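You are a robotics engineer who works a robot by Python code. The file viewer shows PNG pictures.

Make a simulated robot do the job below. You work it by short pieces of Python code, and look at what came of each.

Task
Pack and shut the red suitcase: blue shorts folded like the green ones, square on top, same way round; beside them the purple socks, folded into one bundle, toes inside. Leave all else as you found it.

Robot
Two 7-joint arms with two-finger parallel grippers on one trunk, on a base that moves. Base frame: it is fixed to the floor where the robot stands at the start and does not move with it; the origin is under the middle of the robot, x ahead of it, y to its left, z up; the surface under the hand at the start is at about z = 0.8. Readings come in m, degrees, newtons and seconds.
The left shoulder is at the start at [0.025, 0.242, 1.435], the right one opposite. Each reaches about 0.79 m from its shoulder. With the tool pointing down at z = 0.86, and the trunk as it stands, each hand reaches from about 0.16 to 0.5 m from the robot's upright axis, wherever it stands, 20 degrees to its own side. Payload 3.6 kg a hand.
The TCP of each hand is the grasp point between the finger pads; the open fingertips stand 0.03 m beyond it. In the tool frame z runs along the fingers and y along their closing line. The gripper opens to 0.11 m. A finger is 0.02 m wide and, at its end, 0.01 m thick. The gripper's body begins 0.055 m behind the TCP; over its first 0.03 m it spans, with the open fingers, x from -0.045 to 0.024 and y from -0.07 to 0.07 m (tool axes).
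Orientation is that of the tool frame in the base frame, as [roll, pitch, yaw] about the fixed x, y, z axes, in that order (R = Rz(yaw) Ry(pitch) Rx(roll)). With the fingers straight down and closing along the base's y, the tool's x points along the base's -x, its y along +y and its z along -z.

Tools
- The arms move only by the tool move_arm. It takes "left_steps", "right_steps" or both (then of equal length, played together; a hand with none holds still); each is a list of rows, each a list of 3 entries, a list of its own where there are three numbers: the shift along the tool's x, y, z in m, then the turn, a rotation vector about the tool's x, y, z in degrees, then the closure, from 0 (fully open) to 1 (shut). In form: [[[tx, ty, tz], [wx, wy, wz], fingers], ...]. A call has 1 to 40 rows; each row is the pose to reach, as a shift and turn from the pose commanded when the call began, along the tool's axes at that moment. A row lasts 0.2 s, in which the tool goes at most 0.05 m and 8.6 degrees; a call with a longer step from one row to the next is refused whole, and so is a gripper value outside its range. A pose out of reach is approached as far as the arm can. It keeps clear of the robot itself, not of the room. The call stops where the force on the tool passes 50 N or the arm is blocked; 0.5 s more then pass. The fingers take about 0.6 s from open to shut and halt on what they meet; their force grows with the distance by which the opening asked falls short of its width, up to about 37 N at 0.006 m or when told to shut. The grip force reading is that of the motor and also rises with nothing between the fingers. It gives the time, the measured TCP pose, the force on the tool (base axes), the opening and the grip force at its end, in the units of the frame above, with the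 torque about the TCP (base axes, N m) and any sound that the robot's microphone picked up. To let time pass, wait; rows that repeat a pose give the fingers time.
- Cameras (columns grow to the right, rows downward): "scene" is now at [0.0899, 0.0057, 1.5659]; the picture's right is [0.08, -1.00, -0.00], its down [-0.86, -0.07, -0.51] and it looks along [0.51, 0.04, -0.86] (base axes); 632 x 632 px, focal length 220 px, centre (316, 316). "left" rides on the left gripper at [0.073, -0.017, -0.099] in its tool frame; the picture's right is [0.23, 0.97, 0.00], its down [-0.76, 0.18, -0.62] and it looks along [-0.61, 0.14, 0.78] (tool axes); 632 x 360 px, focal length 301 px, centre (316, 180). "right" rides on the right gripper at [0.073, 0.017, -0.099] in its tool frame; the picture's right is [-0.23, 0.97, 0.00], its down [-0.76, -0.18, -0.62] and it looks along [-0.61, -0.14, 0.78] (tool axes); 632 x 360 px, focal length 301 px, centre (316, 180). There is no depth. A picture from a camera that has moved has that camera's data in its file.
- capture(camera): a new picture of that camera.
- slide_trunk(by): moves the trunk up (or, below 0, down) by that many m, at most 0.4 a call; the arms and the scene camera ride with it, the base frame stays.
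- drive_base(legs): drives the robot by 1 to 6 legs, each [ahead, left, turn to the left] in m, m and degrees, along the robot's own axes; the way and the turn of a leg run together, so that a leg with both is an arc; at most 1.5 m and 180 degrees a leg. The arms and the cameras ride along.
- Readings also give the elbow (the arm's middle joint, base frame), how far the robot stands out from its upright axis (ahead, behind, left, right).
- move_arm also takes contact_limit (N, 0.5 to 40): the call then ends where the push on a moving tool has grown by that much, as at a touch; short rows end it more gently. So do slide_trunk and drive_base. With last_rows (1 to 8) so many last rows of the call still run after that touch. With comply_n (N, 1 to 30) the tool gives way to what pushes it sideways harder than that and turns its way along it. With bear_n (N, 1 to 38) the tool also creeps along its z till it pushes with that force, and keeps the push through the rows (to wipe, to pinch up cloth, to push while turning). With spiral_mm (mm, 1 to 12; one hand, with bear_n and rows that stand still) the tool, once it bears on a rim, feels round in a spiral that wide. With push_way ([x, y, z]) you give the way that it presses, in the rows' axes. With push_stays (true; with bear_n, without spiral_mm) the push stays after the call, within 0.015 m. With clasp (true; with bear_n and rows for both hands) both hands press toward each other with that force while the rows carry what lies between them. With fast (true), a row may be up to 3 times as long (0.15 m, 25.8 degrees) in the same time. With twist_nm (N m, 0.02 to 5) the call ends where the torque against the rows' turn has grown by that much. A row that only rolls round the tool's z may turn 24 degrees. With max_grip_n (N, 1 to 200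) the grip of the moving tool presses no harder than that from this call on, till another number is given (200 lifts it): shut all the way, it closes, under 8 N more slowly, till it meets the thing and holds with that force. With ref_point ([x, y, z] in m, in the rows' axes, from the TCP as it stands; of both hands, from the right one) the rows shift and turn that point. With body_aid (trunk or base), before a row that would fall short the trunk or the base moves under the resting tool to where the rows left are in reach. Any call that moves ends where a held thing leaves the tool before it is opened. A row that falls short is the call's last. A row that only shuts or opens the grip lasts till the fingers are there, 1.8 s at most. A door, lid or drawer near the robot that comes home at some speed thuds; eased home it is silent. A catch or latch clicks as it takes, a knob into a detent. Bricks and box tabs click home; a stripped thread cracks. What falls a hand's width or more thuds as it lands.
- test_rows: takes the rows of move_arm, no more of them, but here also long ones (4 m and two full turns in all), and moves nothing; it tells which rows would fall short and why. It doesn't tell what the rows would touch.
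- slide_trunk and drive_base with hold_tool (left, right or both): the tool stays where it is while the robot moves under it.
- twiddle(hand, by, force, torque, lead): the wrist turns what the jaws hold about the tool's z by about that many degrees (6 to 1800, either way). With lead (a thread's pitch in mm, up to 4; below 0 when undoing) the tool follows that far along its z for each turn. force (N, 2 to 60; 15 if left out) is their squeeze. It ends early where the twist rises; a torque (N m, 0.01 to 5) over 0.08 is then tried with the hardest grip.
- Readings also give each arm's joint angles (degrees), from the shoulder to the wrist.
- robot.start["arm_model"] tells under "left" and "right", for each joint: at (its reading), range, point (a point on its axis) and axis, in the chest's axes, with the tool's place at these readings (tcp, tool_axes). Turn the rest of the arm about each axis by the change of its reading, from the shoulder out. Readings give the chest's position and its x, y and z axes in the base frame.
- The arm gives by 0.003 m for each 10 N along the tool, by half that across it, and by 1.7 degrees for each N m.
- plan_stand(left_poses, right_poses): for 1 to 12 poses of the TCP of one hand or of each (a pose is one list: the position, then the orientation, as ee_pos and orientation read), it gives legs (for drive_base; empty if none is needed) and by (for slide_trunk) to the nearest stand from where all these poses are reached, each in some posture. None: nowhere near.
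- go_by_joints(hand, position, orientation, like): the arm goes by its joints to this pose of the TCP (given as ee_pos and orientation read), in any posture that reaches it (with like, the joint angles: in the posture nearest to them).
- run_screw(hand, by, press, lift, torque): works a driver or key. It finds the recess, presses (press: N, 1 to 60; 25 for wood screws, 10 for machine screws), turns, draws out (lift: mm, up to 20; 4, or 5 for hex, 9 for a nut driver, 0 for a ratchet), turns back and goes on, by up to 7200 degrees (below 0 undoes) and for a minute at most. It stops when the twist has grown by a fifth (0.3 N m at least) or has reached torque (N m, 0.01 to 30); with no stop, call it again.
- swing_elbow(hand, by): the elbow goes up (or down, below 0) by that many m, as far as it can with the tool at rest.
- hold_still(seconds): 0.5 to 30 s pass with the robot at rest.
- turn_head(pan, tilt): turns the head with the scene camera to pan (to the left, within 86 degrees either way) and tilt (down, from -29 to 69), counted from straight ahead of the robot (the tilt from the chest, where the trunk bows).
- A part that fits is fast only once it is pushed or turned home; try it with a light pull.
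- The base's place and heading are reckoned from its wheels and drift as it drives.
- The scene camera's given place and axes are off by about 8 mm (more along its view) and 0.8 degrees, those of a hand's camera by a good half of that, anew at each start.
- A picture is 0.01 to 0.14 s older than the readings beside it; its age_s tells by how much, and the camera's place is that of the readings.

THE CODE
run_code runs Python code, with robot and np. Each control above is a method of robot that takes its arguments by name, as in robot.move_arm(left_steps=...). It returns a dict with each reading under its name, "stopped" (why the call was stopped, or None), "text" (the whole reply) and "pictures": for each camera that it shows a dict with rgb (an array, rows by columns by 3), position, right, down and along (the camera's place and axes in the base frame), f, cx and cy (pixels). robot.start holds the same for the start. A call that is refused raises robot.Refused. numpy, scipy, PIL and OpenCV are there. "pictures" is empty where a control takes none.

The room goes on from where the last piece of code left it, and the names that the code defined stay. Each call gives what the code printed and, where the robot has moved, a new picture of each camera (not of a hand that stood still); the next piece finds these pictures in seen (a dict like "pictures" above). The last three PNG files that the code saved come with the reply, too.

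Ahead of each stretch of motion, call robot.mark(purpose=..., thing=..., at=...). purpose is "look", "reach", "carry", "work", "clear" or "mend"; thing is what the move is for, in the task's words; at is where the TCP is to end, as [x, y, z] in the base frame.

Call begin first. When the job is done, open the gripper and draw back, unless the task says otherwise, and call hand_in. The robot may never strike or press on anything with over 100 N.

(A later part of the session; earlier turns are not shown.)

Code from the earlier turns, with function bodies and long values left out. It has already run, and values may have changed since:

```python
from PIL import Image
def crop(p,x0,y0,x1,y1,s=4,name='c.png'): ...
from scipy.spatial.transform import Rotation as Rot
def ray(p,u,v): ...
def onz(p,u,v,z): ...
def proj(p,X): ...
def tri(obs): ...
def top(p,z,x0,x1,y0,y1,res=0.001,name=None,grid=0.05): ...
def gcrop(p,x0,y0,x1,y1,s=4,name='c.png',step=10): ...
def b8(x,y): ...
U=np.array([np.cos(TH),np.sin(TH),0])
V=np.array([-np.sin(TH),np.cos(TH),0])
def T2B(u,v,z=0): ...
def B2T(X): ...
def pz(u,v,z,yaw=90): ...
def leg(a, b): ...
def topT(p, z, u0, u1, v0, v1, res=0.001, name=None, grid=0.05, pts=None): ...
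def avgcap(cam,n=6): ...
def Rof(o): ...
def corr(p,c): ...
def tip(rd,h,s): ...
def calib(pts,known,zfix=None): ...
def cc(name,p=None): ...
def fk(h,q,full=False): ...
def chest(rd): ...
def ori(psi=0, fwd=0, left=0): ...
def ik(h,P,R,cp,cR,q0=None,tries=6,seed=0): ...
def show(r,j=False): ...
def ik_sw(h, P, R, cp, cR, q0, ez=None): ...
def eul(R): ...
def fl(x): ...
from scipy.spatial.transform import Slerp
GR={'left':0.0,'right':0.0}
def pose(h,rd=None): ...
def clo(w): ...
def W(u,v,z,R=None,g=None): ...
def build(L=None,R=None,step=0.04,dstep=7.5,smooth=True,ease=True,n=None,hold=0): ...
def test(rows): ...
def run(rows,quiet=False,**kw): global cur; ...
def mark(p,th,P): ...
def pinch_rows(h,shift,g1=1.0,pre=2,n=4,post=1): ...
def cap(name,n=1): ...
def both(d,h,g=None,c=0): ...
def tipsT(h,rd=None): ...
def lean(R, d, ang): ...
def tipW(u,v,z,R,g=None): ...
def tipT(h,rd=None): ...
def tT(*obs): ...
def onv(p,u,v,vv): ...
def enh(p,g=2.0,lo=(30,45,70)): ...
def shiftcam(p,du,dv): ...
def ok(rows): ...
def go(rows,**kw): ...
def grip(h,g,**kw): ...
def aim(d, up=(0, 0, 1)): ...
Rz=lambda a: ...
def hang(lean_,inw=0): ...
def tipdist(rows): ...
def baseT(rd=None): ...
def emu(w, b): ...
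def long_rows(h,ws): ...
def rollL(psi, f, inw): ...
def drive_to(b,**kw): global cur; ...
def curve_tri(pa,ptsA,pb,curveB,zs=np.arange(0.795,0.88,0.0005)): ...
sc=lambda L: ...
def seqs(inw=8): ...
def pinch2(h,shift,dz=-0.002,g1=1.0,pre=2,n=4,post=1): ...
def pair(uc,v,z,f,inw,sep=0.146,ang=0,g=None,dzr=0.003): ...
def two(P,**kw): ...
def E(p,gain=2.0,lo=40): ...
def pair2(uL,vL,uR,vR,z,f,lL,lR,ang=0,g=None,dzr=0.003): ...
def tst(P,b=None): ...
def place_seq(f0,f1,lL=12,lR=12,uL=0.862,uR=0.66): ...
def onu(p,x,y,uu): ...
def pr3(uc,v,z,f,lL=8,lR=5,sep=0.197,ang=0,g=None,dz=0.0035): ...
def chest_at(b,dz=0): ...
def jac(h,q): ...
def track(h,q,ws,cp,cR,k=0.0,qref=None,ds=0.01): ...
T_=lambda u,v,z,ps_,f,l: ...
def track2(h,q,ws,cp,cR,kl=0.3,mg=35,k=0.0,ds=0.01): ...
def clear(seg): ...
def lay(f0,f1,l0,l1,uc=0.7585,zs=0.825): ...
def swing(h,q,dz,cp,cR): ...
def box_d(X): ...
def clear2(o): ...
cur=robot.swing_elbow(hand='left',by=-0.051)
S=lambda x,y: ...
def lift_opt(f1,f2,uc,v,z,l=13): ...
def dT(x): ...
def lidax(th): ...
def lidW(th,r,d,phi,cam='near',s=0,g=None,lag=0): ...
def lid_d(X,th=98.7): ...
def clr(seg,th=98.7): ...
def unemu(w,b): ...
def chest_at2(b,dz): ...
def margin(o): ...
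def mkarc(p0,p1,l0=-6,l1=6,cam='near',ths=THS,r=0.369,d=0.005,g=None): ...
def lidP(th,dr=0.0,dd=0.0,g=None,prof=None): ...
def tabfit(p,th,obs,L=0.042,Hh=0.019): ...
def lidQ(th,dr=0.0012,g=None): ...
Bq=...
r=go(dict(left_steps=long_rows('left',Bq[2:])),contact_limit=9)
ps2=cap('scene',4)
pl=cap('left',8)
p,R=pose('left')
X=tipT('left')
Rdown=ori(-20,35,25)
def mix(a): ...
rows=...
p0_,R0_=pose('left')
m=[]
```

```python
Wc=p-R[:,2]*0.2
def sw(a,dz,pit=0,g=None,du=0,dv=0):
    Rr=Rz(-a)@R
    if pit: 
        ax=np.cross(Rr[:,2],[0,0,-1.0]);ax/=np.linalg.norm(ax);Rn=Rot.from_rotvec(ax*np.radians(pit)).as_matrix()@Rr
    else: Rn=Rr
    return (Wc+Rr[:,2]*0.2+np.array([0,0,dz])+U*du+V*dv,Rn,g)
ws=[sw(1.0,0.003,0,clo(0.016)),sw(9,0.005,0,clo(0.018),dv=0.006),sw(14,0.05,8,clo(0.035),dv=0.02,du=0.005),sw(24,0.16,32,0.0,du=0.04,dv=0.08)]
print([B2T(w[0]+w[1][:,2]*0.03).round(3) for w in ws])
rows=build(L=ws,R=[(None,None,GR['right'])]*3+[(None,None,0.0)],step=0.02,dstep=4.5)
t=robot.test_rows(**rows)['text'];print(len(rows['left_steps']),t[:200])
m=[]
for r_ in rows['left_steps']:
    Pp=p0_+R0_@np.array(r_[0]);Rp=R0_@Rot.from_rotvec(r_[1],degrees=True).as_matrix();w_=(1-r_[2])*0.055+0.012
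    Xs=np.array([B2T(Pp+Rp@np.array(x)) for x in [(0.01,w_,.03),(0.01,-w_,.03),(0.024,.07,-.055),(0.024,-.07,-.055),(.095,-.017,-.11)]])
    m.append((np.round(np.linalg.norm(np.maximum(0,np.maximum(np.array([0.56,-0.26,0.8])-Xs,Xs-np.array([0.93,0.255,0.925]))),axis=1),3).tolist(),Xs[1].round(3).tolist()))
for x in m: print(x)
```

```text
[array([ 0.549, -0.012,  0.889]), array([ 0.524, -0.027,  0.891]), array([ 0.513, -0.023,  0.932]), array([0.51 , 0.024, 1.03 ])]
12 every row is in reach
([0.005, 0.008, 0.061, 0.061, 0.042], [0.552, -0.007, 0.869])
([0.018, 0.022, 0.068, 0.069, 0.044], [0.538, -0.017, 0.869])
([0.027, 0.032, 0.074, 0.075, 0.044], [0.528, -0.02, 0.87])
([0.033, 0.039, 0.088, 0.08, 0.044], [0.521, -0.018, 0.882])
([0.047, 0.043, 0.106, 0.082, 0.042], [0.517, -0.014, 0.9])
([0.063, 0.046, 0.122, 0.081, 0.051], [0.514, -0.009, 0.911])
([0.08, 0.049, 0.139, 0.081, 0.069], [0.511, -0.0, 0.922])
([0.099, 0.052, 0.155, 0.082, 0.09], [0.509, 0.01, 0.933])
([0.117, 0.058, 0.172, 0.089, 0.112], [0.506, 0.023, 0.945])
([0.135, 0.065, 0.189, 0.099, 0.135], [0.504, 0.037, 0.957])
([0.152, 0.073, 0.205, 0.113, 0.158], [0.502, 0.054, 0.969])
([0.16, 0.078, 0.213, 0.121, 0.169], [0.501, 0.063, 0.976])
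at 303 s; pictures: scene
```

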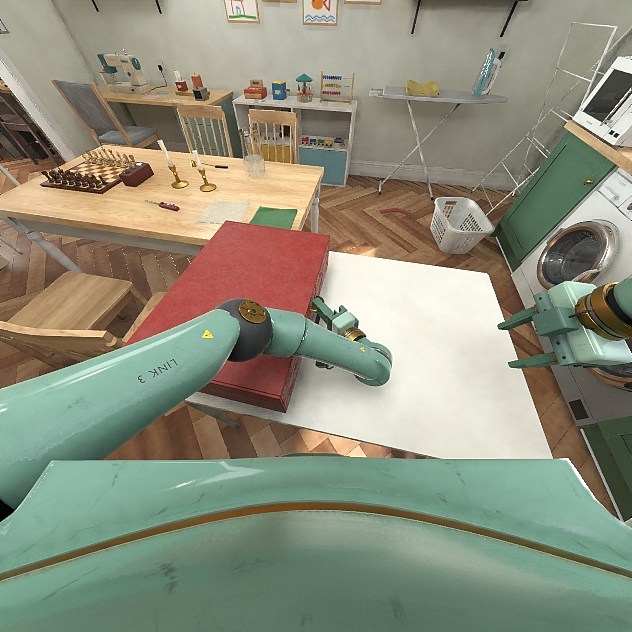

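```python
mark('clear','red suitcase: let go of the lid',ws[-1][0])
r=go(rows)
print([l for l in r['text'].split('\n') if not l.startswith(('left_','right_','chest','left joints','right joints'))])
pl=cap('left',4);ps2=cap('scene',6);pr=cap('right',3)
Image.fromarray(E(pl,1.3,0)['rgb']).resize((1264,720),Image.BICUBIC).save('a.png')
gcrop(E(ps2,1.2,0),100,190,400,440,4,'b.png')
Image.fromarray(np.hstack([robot.start['pictures']['scene']['rgb'],ps2['rgb']])).save('c.png')
```

```text
left [0.5028 0.0469 1.048 ] z [ 0.29 -0.75 -0.59] y [ 0.28 -0.52  0.8 ] F [-0.4, 0.2, 0.1] w 0.11 gf 0.1 elbow [0.73 0.16 1.21] 
right [0.1652 0.105  1.0208] z [ 0.14 -0.17 -0.98] y [-0.13  0.97 -0.18] F [0.0, -0.4, 0.3] w 0.11 gf 0.0 elbow [-0.08  0.33  1.22] 
clock 305.9 stopped None base [0.458 0.485] -78.8 chest [0.466 0.443 1.222] out [0.5, 0.29, 0.3, 0.62]
["left joints allow a turn about the tool's z of: [260.0, -80.0]", "right joints allow a turn about the tool's z of: [60.0, -280.0]"]
['clock: 305.9', 'trunk travel left (down, up): [-0.335, 0.428]', 'robot x, y, heading: [0.9889, 0.3891, -99.3]', 'stands out: [0.5, 0.29, 0.3, 0.62]', 'head pan, tilt: [0.0, 54.9]']
at 306 s; pictures: scene, right, left, a.png, b.png, c.png
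```

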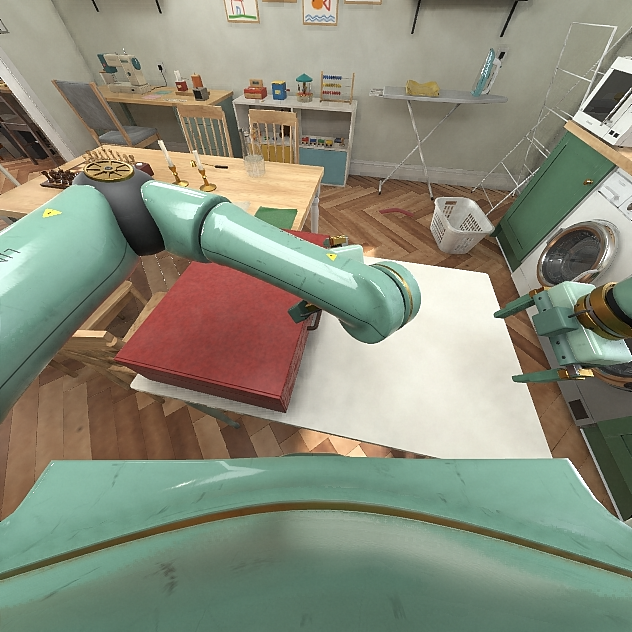

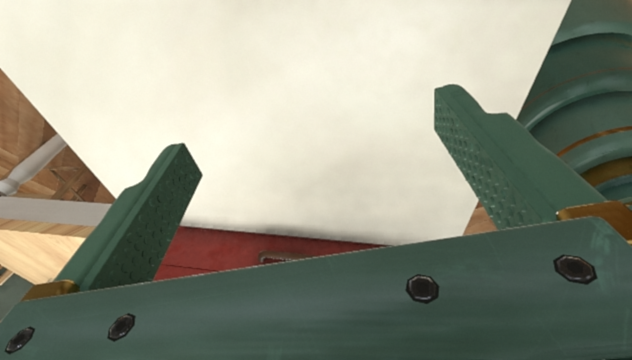

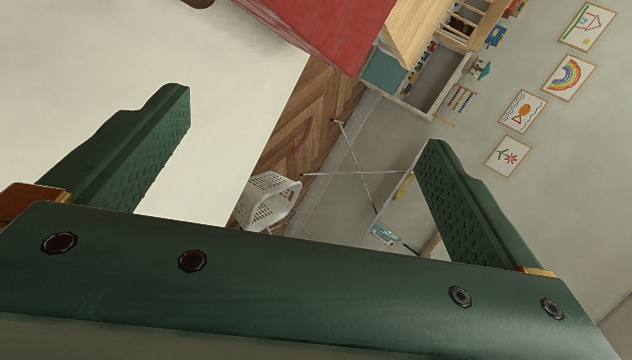

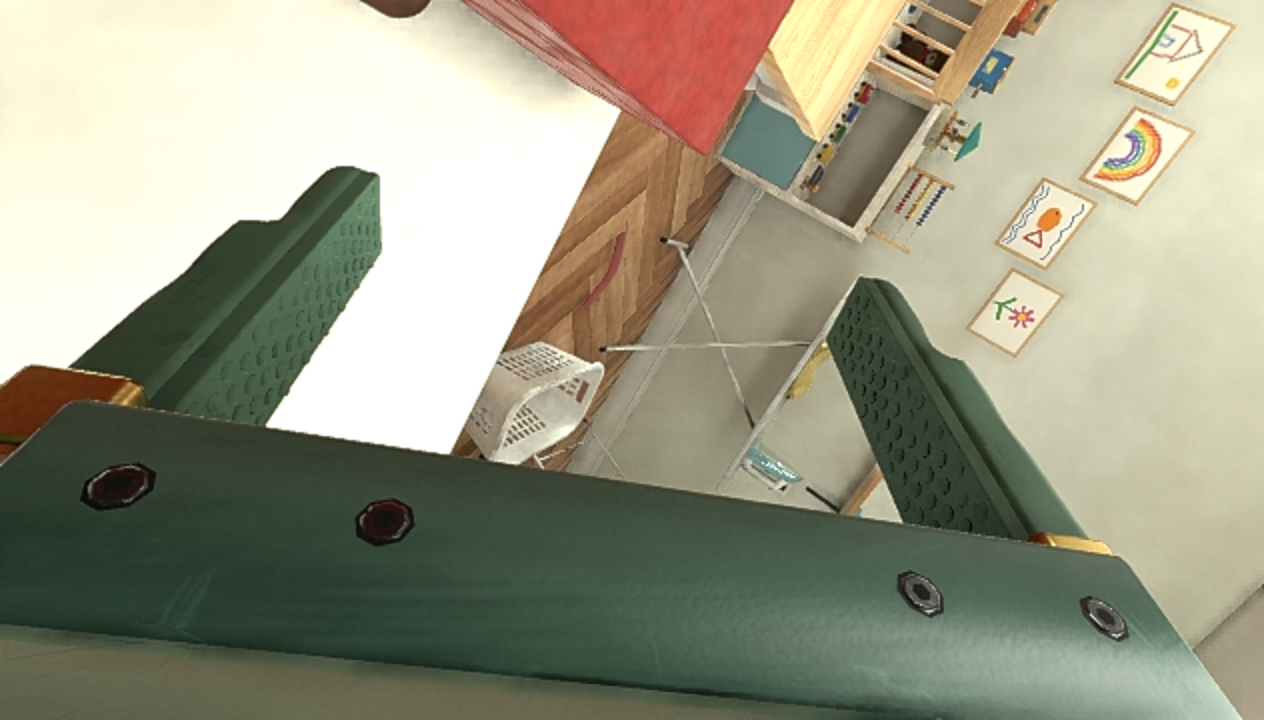

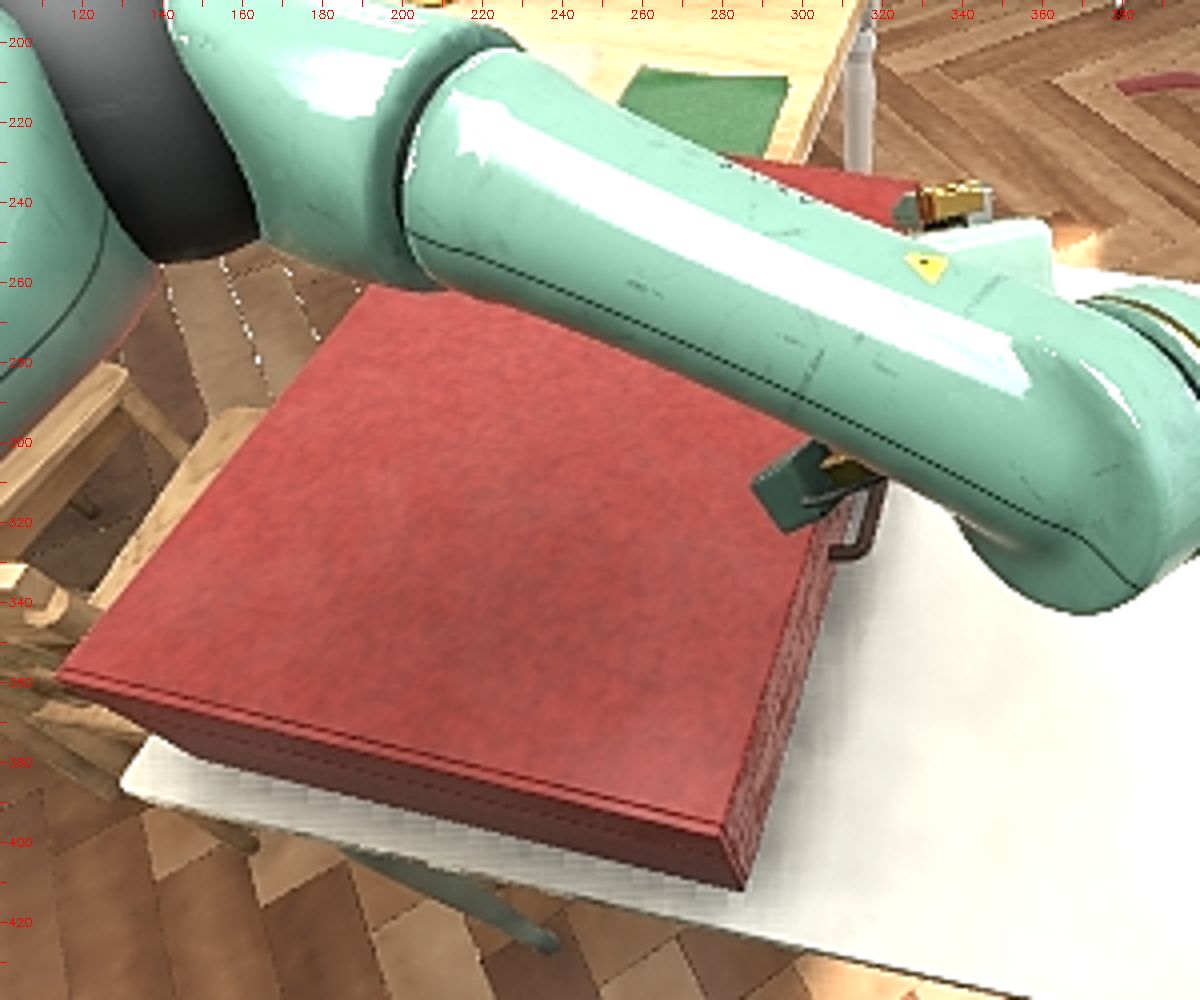

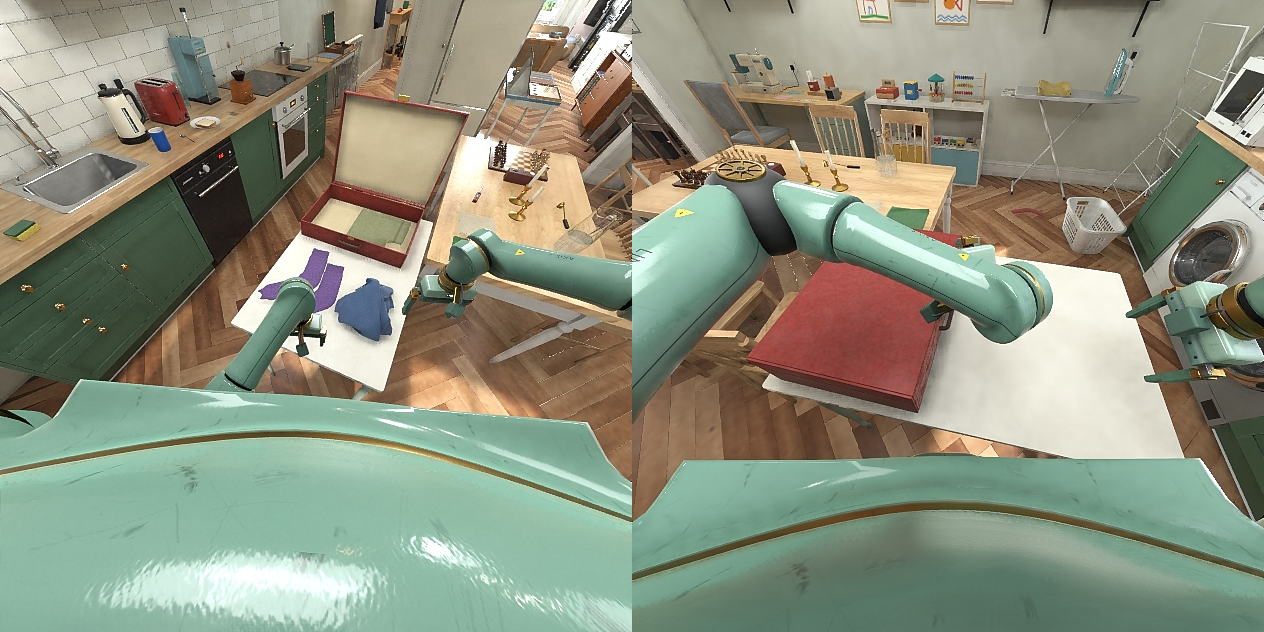

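Request:
hand_in()

```text
Handed in.
```

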